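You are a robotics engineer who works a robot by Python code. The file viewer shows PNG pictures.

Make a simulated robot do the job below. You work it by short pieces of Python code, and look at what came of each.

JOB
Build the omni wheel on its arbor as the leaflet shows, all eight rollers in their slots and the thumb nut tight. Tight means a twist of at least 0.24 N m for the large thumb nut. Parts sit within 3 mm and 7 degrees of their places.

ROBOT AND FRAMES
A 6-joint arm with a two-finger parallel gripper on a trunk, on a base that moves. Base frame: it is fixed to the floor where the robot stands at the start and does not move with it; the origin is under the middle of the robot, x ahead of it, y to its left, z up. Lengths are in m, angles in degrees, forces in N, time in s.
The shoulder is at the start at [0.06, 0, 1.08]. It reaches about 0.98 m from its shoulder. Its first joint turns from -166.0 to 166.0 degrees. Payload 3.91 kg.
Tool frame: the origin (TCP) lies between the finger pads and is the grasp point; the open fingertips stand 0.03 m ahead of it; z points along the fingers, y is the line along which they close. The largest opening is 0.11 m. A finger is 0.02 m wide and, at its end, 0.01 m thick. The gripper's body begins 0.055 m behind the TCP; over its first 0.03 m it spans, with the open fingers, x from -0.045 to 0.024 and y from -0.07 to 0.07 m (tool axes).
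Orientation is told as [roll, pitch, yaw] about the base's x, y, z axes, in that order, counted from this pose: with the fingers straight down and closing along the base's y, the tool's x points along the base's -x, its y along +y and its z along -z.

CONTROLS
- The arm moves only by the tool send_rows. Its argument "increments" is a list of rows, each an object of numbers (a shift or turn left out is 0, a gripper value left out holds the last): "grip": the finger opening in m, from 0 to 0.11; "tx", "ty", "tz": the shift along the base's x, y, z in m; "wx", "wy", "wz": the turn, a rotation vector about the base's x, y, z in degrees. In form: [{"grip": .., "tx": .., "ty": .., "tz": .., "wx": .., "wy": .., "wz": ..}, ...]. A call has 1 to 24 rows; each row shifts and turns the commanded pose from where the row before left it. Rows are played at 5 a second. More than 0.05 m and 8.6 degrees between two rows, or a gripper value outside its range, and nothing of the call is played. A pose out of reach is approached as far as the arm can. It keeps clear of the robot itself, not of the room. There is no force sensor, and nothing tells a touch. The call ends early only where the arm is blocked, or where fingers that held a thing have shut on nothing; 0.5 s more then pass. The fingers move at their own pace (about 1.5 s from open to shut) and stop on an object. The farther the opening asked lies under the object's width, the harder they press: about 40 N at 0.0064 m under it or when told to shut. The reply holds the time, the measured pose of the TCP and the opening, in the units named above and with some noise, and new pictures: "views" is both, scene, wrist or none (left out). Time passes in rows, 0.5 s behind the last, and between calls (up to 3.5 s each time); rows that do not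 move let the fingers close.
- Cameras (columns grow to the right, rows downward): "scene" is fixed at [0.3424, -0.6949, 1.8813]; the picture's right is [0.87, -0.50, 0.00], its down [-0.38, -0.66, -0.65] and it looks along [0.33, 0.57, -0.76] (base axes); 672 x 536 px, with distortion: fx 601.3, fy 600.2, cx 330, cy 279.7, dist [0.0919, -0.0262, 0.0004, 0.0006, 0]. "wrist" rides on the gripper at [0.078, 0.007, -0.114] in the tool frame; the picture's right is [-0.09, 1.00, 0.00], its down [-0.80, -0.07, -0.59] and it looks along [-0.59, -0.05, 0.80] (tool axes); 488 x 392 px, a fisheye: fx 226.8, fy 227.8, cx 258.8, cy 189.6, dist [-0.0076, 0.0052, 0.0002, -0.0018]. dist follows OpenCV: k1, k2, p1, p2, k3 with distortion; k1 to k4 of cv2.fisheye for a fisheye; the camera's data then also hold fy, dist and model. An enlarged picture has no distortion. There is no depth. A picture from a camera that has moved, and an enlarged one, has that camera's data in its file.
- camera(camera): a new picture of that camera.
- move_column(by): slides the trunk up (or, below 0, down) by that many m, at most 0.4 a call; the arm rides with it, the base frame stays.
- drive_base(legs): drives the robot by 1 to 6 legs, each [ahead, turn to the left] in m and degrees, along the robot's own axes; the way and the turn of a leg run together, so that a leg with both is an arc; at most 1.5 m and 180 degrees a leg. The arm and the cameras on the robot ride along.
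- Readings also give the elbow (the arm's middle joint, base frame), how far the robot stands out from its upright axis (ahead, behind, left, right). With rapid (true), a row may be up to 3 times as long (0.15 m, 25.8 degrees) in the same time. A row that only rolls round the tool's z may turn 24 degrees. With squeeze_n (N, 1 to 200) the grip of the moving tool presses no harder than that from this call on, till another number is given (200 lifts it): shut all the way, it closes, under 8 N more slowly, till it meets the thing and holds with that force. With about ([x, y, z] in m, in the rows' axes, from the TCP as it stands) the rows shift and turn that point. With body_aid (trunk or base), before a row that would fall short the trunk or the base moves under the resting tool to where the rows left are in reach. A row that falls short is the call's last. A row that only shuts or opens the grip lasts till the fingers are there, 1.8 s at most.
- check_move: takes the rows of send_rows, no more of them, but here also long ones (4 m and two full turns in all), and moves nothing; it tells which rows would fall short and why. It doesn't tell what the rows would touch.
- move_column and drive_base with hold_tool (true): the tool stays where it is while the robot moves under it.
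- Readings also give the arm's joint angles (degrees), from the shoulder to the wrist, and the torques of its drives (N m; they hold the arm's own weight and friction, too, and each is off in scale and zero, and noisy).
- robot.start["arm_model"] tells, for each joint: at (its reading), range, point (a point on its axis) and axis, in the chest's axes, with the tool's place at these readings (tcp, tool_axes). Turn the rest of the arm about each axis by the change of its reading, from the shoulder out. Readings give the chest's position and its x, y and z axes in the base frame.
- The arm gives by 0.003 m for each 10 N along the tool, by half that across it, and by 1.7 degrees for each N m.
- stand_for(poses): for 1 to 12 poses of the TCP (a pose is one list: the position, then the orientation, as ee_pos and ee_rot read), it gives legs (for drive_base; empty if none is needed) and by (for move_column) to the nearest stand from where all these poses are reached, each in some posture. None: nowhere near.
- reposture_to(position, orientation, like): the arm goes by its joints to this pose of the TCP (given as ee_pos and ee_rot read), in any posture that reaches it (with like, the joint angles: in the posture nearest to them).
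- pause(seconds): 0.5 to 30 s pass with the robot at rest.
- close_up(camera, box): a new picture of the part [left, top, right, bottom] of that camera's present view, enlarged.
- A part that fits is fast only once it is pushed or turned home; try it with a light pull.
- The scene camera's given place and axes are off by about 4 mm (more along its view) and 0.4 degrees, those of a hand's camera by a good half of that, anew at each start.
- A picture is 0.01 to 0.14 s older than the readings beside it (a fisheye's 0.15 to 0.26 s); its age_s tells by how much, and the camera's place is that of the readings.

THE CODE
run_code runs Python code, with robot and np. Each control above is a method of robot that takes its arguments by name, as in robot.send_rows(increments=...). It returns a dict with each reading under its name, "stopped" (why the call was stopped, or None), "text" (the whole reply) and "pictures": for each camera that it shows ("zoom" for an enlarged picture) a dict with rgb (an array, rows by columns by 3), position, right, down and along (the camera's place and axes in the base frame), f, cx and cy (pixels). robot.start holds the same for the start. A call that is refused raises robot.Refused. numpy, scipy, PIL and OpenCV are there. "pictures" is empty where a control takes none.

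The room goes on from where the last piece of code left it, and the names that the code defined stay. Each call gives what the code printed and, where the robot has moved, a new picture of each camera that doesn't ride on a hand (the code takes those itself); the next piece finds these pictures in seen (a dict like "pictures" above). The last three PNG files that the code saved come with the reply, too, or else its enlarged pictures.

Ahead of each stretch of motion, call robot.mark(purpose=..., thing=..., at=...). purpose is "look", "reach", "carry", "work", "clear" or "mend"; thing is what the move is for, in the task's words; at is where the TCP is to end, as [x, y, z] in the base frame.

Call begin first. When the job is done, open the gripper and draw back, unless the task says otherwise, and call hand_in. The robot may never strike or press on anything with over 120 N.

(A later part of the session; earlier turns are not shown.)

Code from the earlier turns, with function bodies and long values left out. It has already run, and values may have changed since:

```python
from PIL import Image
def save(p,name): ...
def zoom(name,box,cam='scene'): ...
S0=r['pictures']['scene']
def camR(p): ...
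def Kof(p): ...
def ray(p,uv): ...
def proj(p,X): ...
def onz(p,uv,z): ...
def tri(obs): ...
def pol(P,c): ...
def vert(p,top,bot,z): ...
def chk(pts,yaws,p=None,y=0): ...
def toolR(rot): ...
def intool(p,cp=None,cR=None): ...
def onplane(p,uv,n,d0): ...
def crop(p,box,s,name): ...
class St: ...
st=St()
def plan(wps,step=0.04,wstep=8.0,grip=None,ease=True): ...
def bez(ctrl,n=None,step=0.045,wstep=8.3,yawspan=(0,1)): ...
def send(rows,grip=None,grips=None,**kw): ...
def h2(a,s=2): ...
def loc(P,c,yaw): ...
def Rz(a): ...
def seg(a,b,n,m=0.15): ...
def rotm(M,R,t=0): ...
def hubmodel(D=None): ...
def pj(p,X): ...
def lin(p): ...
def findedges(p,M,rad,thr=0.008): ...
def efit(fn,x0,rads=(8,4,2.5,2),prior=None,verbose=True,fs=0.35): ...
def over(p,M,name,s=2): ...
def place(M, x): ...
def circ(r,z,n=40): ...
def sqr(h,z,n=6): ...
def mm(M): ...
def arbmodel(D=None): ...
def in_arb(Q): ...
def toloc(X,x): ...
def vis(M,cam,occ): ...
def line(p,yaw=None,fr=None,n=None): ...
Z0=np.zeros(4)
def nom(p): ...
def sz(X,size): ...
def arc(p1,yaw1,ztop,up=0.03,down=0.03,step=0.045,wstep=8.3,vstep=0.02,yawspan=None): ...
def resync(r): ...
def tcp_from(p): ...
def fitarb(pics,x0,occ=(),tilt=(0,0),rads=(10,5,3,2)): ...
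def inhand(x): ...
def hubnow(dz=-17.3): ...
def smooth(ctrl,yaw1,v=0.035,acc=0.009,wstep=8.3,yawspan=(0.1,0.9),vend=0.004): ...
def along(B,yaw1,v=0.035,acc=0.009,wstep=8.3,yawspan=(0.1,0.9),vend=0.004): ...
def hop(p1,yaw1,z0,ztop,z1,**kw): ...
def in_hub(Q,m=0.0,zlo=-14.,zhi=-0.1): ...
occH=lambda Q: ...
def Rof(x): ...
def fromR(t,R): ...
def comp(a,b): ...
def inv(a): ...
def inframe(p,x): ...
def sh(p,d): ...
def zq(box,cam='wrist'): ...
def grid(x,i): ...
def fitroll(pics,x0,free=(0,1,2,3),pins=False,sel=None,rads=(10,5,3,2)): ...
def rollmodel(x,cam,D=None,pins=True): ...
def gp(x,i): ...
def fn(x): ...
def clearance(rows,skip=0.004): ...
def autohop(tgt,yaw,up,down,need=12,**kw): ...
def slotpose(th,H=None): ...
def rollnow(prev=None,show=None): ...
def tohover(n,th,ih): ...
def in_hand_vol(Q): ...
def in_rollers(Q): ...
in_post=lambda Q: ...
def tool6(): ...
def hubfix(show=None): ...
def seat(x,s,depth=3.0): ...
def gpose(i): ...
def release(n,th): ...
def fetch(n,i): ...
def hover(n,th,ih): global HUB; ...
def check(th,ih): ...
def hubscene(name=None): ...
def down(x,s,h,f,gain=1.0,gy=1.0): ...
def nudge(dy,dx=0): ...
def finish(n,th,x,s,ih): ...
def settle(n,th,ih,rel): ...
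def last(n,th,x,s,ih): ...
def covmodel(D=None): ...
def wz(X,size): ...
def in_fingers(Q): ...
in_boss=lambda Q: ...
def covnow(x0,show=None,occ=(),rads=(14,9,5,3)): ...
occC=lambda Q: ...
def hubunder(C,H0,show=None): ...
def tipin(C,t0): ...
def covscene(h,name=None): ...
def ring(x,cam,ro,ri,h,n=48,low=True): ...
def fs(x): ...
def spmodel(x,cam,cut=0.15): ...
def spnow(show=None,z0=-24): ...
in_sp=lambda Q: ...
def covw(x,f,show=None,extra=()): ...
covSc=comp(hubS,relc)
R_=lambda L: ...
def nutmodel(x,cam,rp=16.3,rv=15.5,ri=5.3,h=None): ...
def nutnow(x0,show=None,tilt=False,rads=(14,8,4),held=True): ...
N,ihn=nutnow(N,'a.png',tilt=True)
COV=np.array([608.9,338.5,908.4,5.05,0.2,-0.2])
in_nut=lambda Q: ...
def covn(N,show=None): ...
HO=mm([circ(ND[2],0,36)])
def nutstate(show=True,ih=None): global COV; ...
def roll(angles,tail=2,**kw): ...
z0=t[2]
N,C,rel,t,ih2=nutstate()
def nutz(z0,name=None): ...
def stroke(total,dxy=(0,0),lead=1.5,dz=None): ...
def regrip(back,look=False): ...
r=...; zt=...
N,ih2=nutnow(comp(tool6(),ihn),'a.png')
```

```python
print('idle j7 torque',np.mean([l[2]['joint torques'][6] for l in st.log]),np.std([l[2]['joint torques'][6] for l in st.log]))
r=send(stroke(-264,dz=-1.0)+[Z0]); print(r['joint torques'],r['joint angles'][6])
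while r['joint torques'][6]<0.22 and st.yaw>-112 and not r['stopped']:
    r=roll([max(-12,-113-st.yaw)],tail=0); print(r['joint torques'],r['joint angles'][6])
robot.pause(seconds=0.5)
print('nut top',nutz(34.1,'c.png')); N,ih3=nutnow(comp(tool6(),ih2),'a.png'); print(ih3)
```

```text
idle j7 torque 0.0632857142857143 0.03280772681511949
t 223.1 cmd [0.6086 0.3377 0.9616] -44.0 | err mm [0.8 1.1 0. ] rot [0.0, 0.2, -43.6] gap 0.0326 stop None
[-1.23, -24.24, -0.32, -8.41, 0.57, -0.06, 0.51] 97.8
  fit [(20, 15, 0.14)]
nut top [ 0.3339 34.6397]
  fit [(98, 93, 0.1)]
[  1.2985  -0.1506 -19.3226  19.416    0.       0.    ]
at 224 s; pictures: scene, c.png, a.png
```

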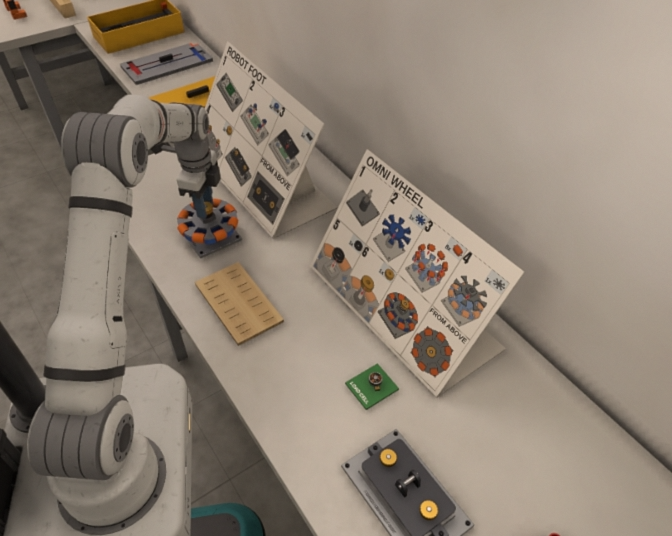

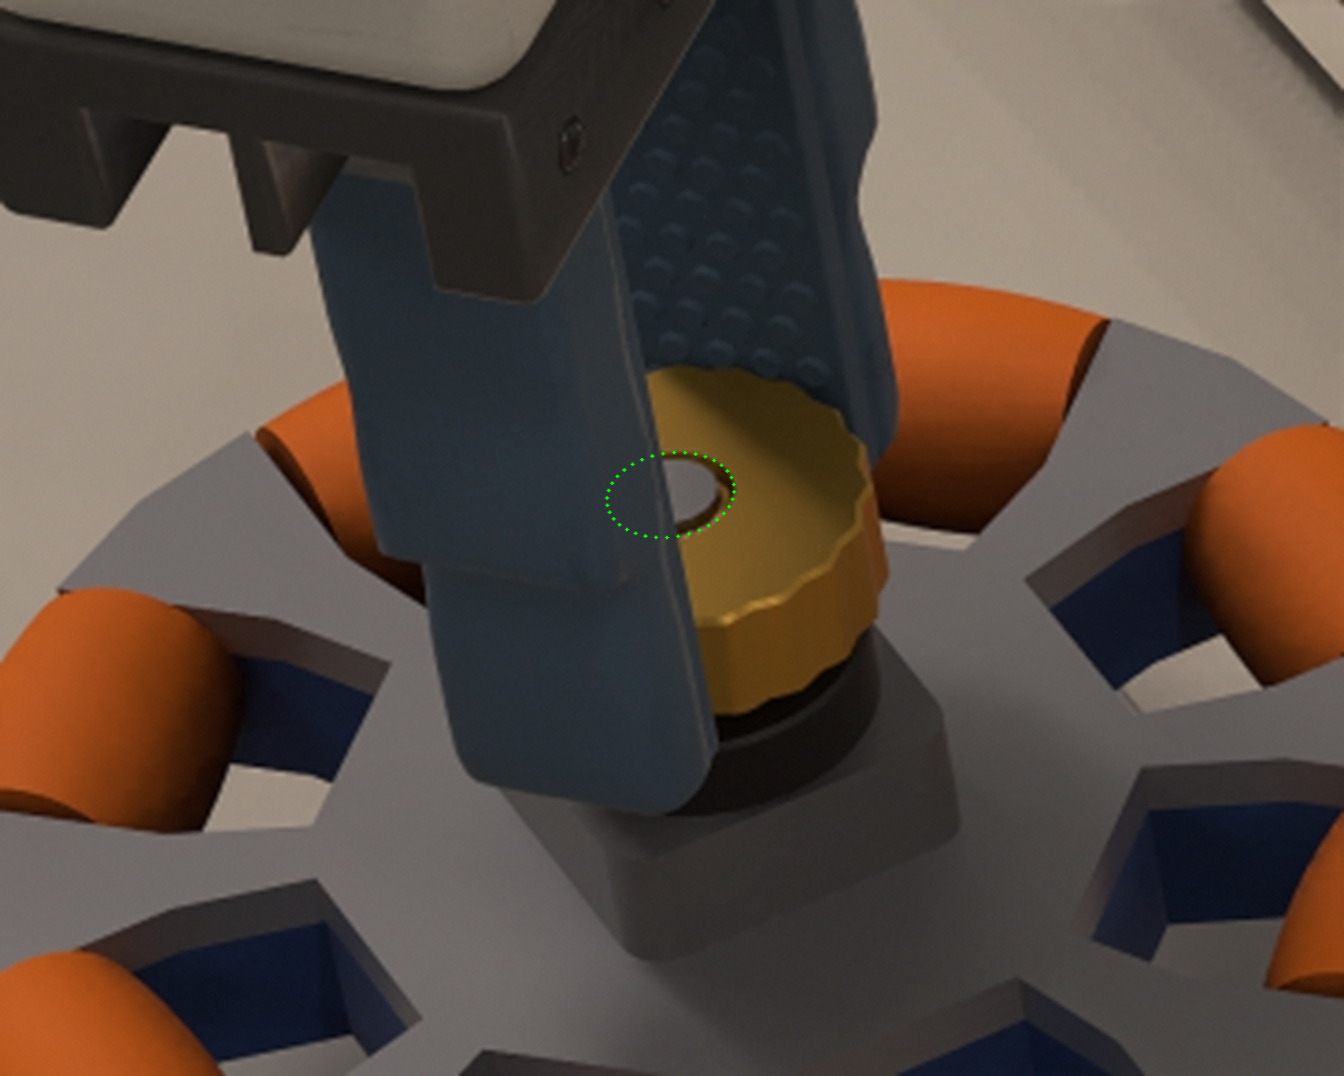

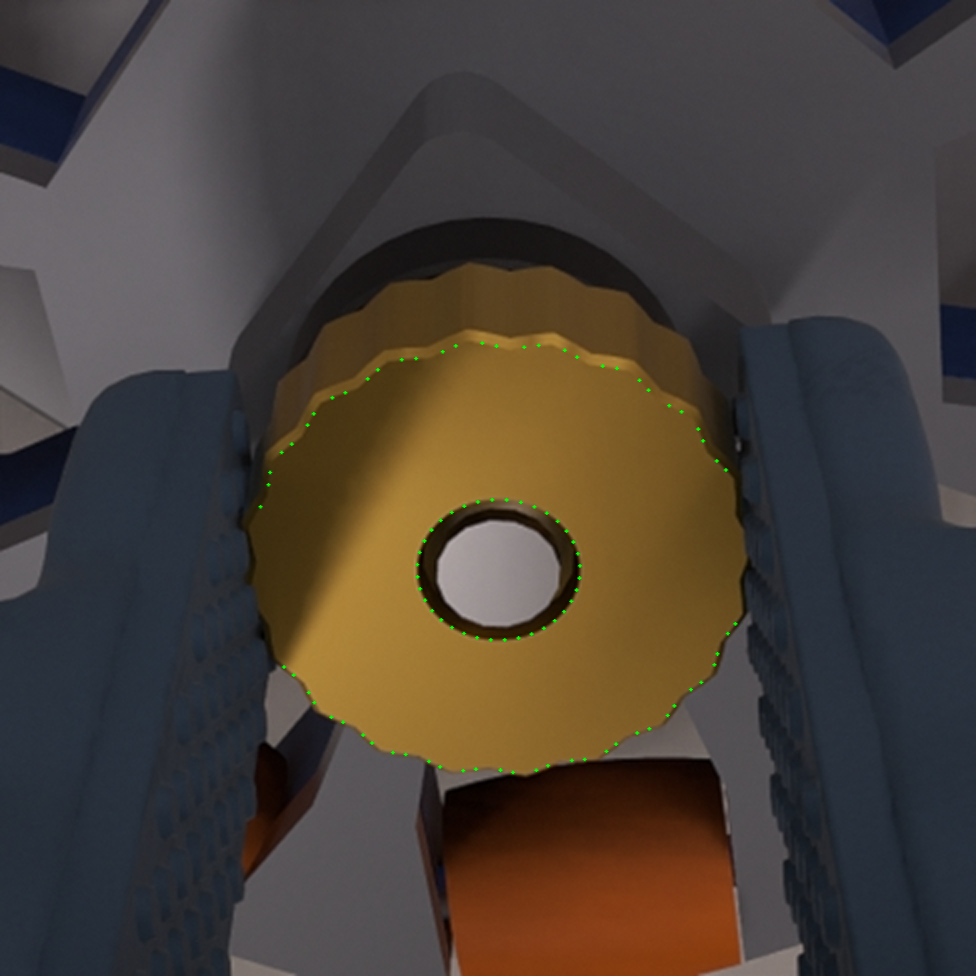

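```python
r=robot.pause(seconds=0.5); print(r['joint torques'],r['ee_rot'])
N,ih4=nutnow(comp(tool6(),ih3)); print(ih4)
robot.mark(purpose='work',thing='thumb nut',at=list(st.p+[0,0,.002]))
r=send(R_([(0,0,1),(0,0,1.2)])+[Z0]); print(r['joint torques'])
print('nut top',nutz(34.6,'c.png')); covscene(5,'a.png')
```

```text
[-1.42, -24.48, -0.59, -8.26, 0.41, 0.53, 0.21] [0.1, 0.3, -44.0]
  fit [(98, 93, 0.09)]
[  1.2889  -0.1416 -19.2123  19.533    0.       0.    ]
t 224.7 cmd [0.6086 0.3377 0.9638] -44.0 | err mm [ 0.8  1.1 -2.3] rot [0.2, 0.3, -44.0] gap 0.032 stop None
[-0.61, -28.7, -0.63, -8.42, 0.25, 0.44, 0.24]
  fit [(19, 15, 0.13)]
nut top [ 0.3258 34.6458]
  fit [(301, 259, 0.2)]
scene: cover in hub frame [-0.1147 -0.2904  4.8512 -0.2257  0.0608  0.0008]
at 225 s; pictures: scene, c.png, a.png
```

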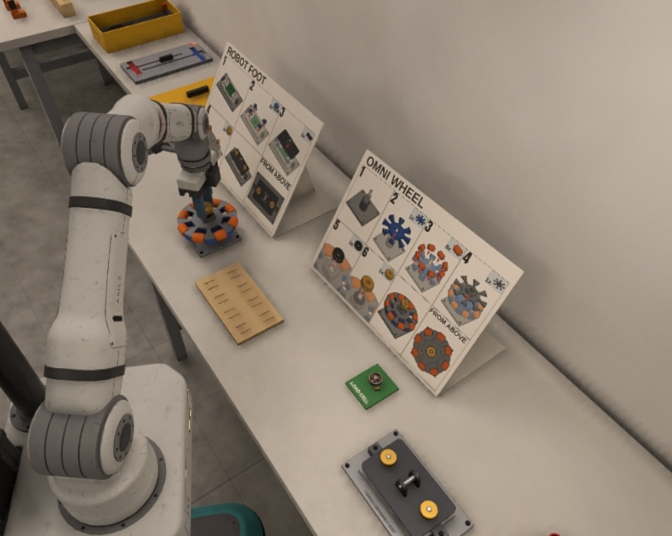

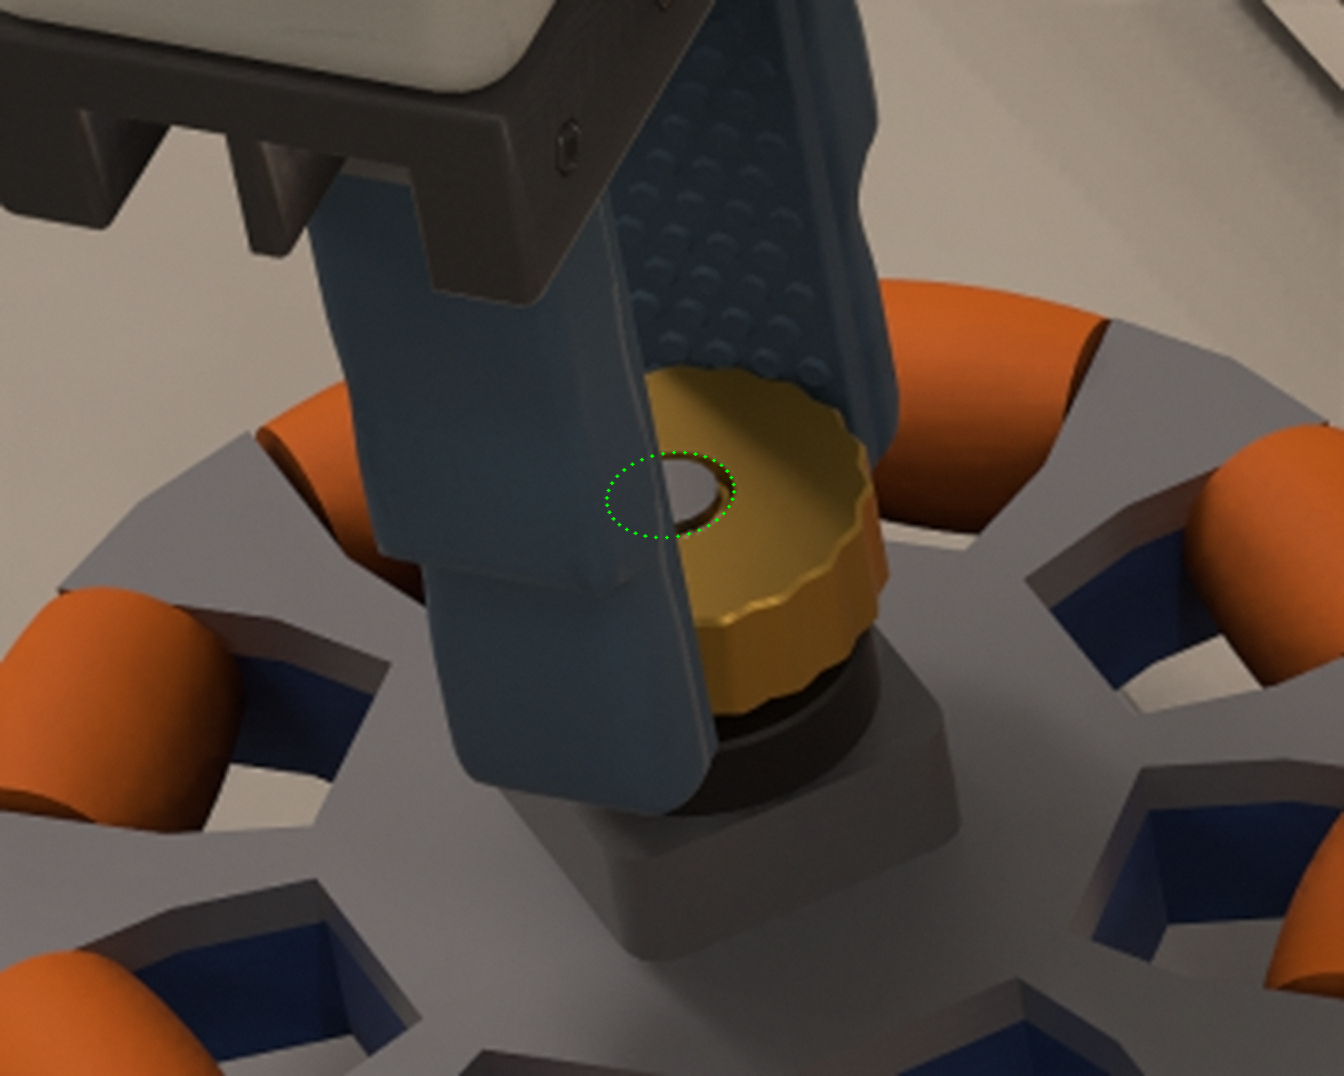

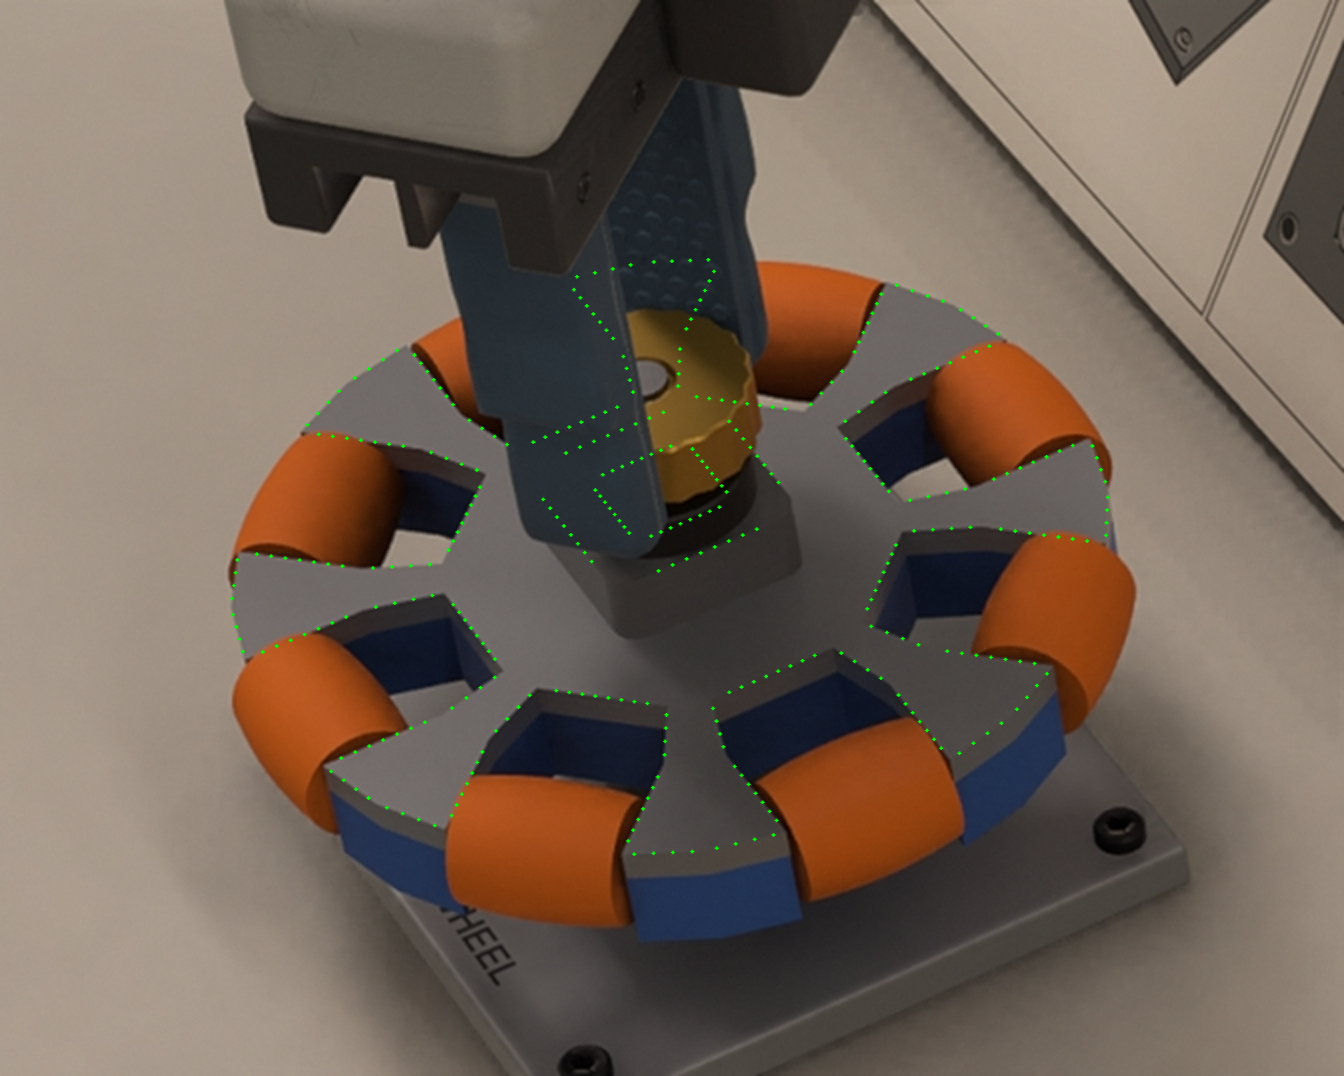

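```python
def nutyaw(ih):
    N,i2=nutnow(comp(tool6(),ih)); C=covn(N); return comp(inv(C),N)[3]%18,i2
COV[3]=4.7
y0,i0=nutyaw(ih4)
r=send(R_([(0,0,-1.2,-3),(0,0,-1.0,-4),(0,0,0,-3)])); print(r['joint torques'])
r2=robot.pause(seconds=0.5); print(r2['joint torques'],r2['ee_rot'])
y1,i1=nutyaw(i0); print('nut turn vs cover',y0,y1,'in hand',i0[3],i1[3]); print('nut top',nutz(34.6,'c.png'))
```

```text
fit [(96, 90, 0.09)]
  fit [(160, 151, 0.18), (76, 70, 0.14), (73, 67, 0.16), (20, 19, 0.23)]
t 225.6 cmd [0.6086 0.3377 0.9616] -54.0 | err mm [1.3 1.9 0.4] rot [0.6, 0.3, -53.1] gap 0.033 stop None
[0.02, -24.96, -0.67, -6.81, 0.29, 0.32, 0.55]
[0.03, -24.71, -0.84, -6.46, -0.05, 0.03, 0.58] [0.4, 0.2, -53.3]
  fit [(101, 96, 0.11)]
  fit [(148, 137, 0.16), (77, 76, 0.17), (77, 71, 0.17), (15, 15, 0.17)]
nut turn vs cover 7.188397335095527 6.680510242794803 in hand 19.598423777872384 10.073158712083758
  fit [(32, 22, 0.18)]
nut top [ 0.3455 34.6281]
at 226 s; pictures: scene, c.png
```

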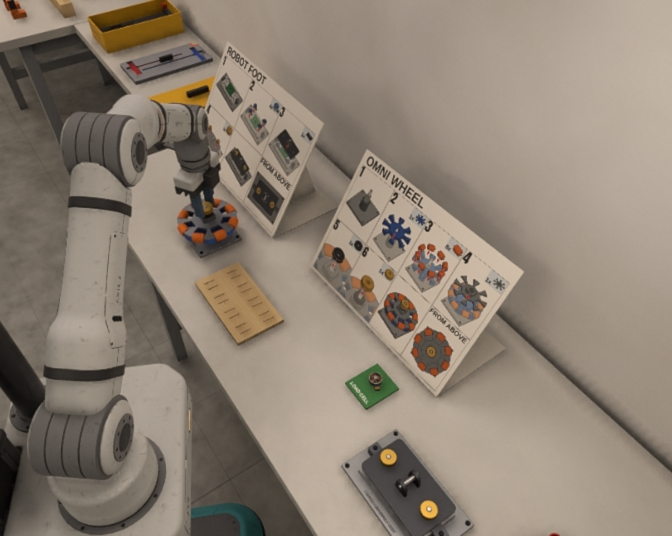

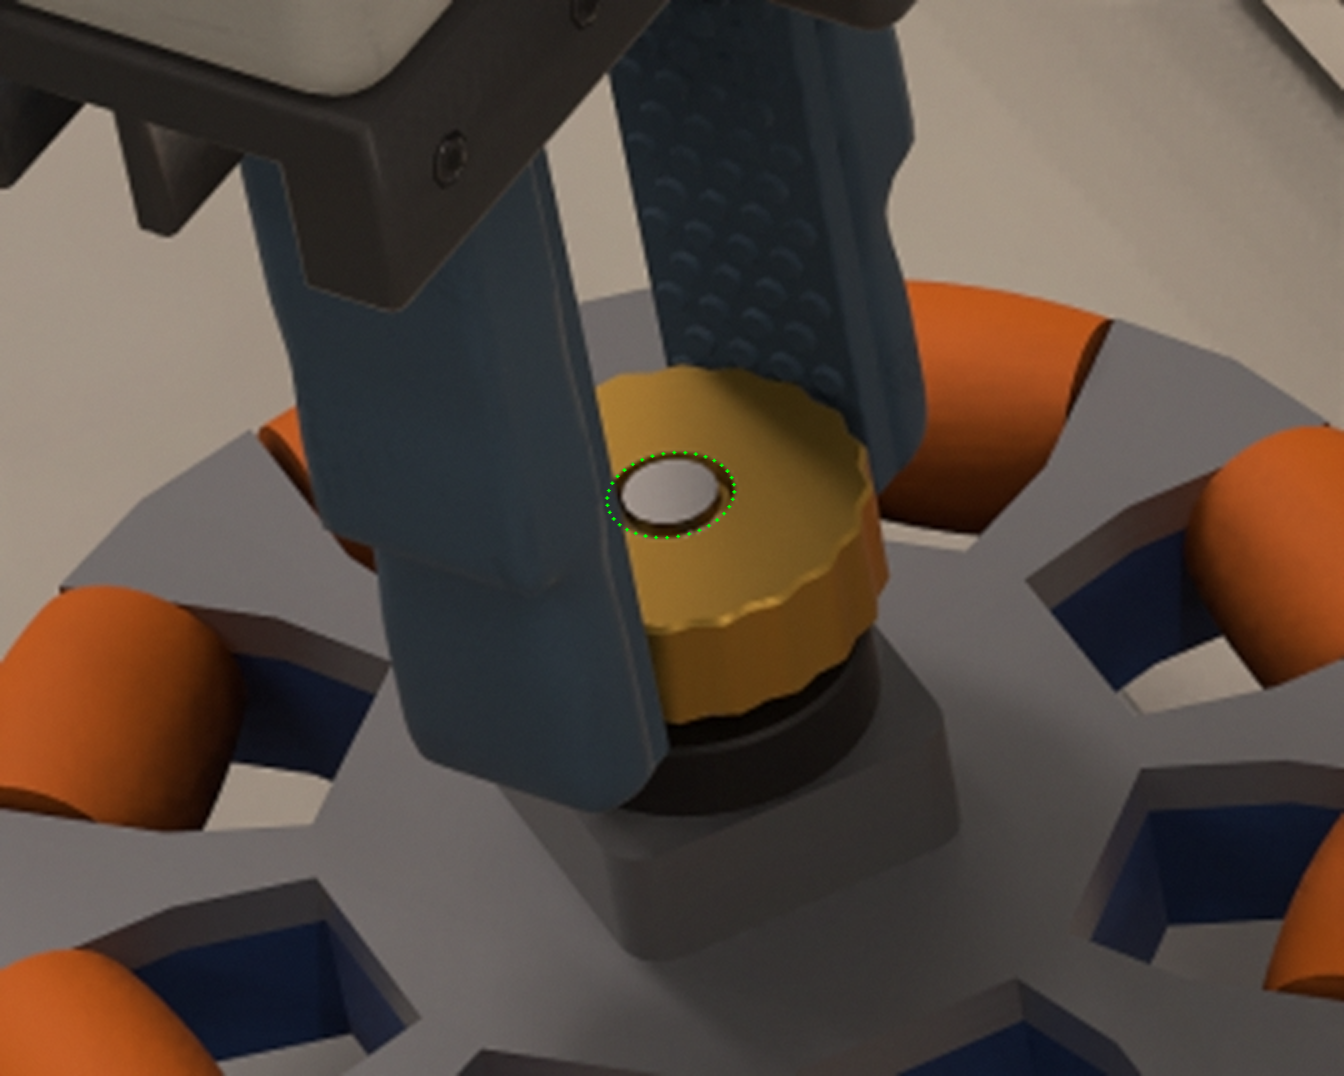

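```python
tgt=[0.585,0.31,1.07]
robot.mark(purpose='clear',thing='thumb nut',at=tgt)
r=robot.send_rows(increments=[dict(grip=0.046)]); st.r=r; assert r['finger_gap']>0.04
a=st.p.copy()
B=np.array([a+[0,0,.03],a+[0,0,.08],tgt]); t=np.linspace(0,1,300)[:,None]; B=(1-t)**2*B[0]+2*t*(1-t)*B[1]+t*t*B[2]
r=send(along(np.vstack([np.linspace(a,B[0],100),B]),st.yaw,v=.04)+[Z0,Z0],grips={2:0.08})
C=covnow(COV,None,occ=[(in_nut,comp(COV,[.3,0,34.6,0,0,0])),(in_sp,comp(COV,[.3,0,20,0,0,0])),(in_rollers,comp(COV,[0,0,-5,0,0,0]))],rads=(8,5,3))
N,_=nutnow(comp(C,[.3,0,34.6,6.7,0,0])); print('nut in cover frame',comp(inv(C),N))
z=wz(C[:3]/1000,135); crop(z,(0,0,488,488),2,'a.png')
Hh=comp(C,[0,.3,-5,0,0,0])
for th in range(0,360,45):
    s=comp(slotpose(th,Hh),[0,0,-3,0,0,0])
    if toloc(z['position'],s)[0]>0: s=comp(s,[0,0,0,180,0,0])
    d=efit(lambda d:[(z,rollmodel(comp(s,[d[0],d[1],0,d[2],0,0]),z['position'],pins=False)[np.r_[0:42,52:64]])],[0,0,0],rads=(4,2,2),verbose=False); print(th,d.round(2))
print('nut top',nutz(34.6)); covscene(5); save(sz([.610,.341,.91],95),'b.png')
p=robot.camera(camera='scene')['pictures']['scene']; Image.fromarray(np.hstack([S0['rgb'],p['rgb']])).save('c.png')
```

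```text
t 228.8 cmd [0.585 0.31  1.07 ] -54.0 | err mm [3.2 1.8 1.8] rot [0.4, 0.3, -54.3] gap 0.0799 stop None
  fit [(232, 222, 0.14), (159, 153, 0.17), (152, 147, 0.17), (169, 157, 0.16)]
  fit [(115, 115, 0.08)]
nut in cover frame [ 0.6537 -0.2962 33.5964  6.5973  0.2822 -0.087 ]
0 [-0.22  0.04  0.06]
45 [ 0.31 -0.1   0.22]
90 [ 0.36 -0.22  0.07]
135 [ 0.05 -0.53  0.15]
180 [-0.07  0.09  0.57]
225 [-0.37  0.12  0.47]
270 [ 0.03 -0.01 -0.24]
315 [ 0.46 -0.43 -0.2 ]
  fit [(36, 29, 0.21)]
nut top [ 0.3583 34.6357]
  fit [(322, 286, 0.19)]
scene: cover in hub frame [-0.1191 -0.2925  4.8553 -0.4508  0.0405 -0.0032]
at 229 s; pictures: scene, a.png, b.png, c.png
```

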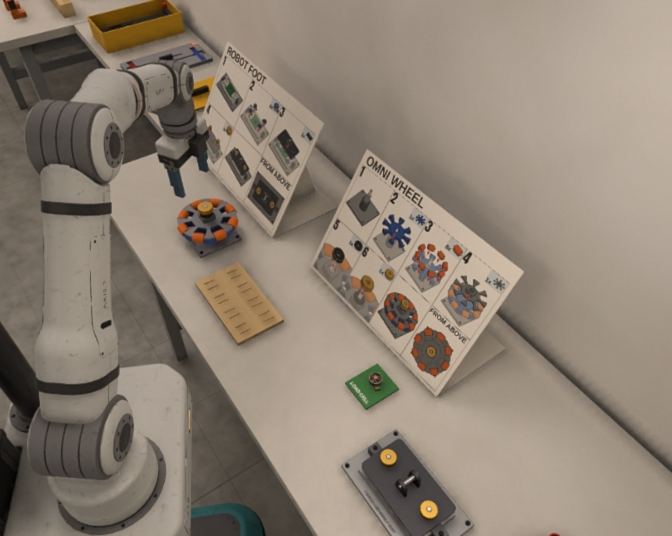

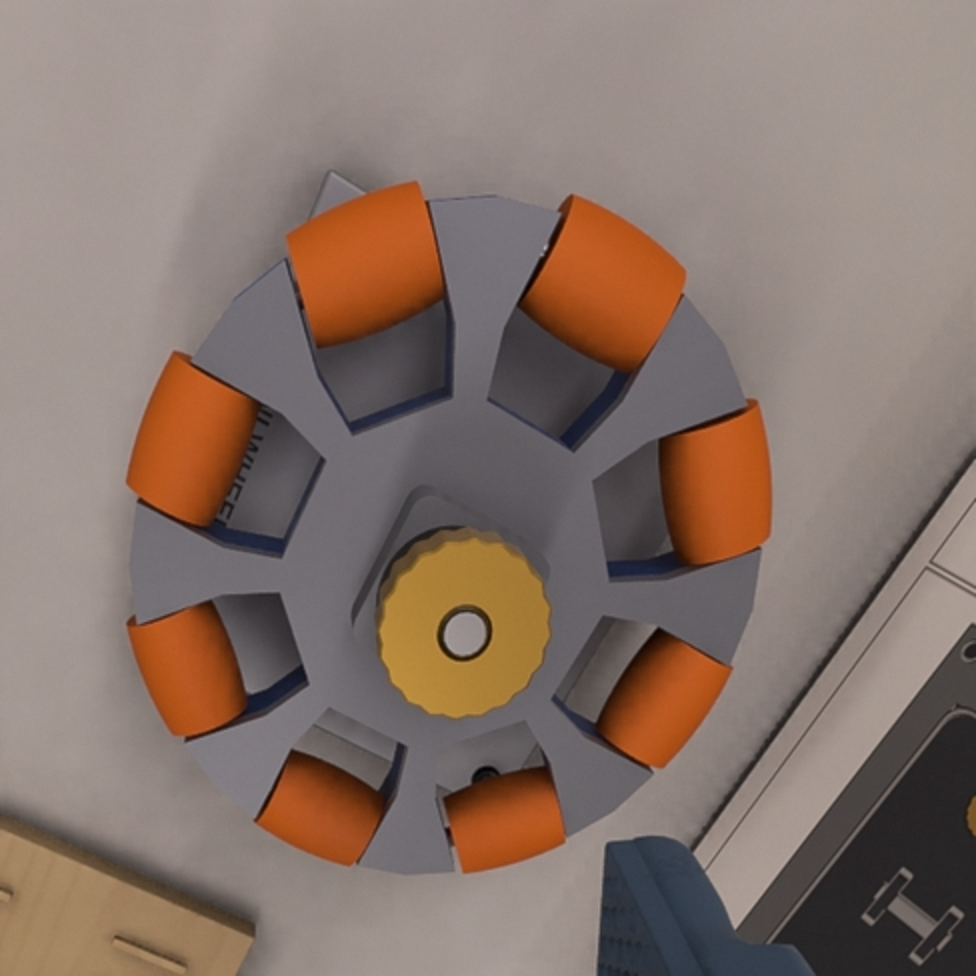

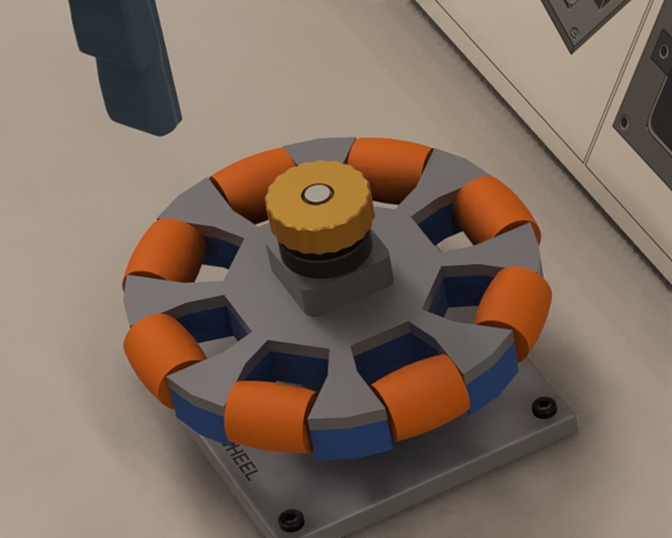

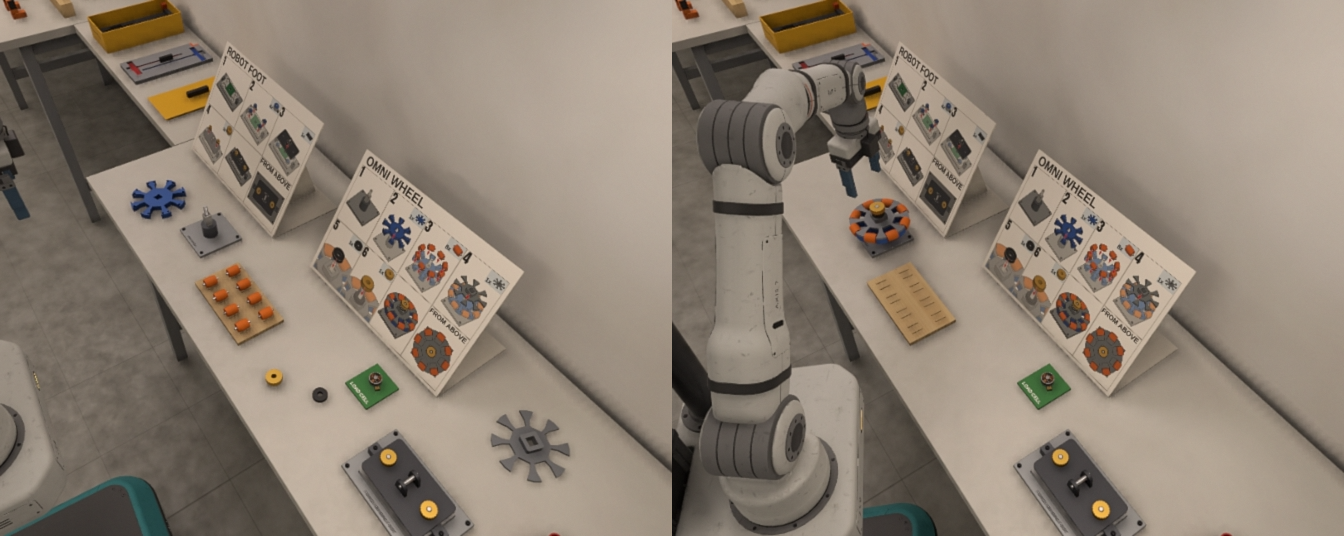

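Request:
hand_in()

```text
Handed in.
```

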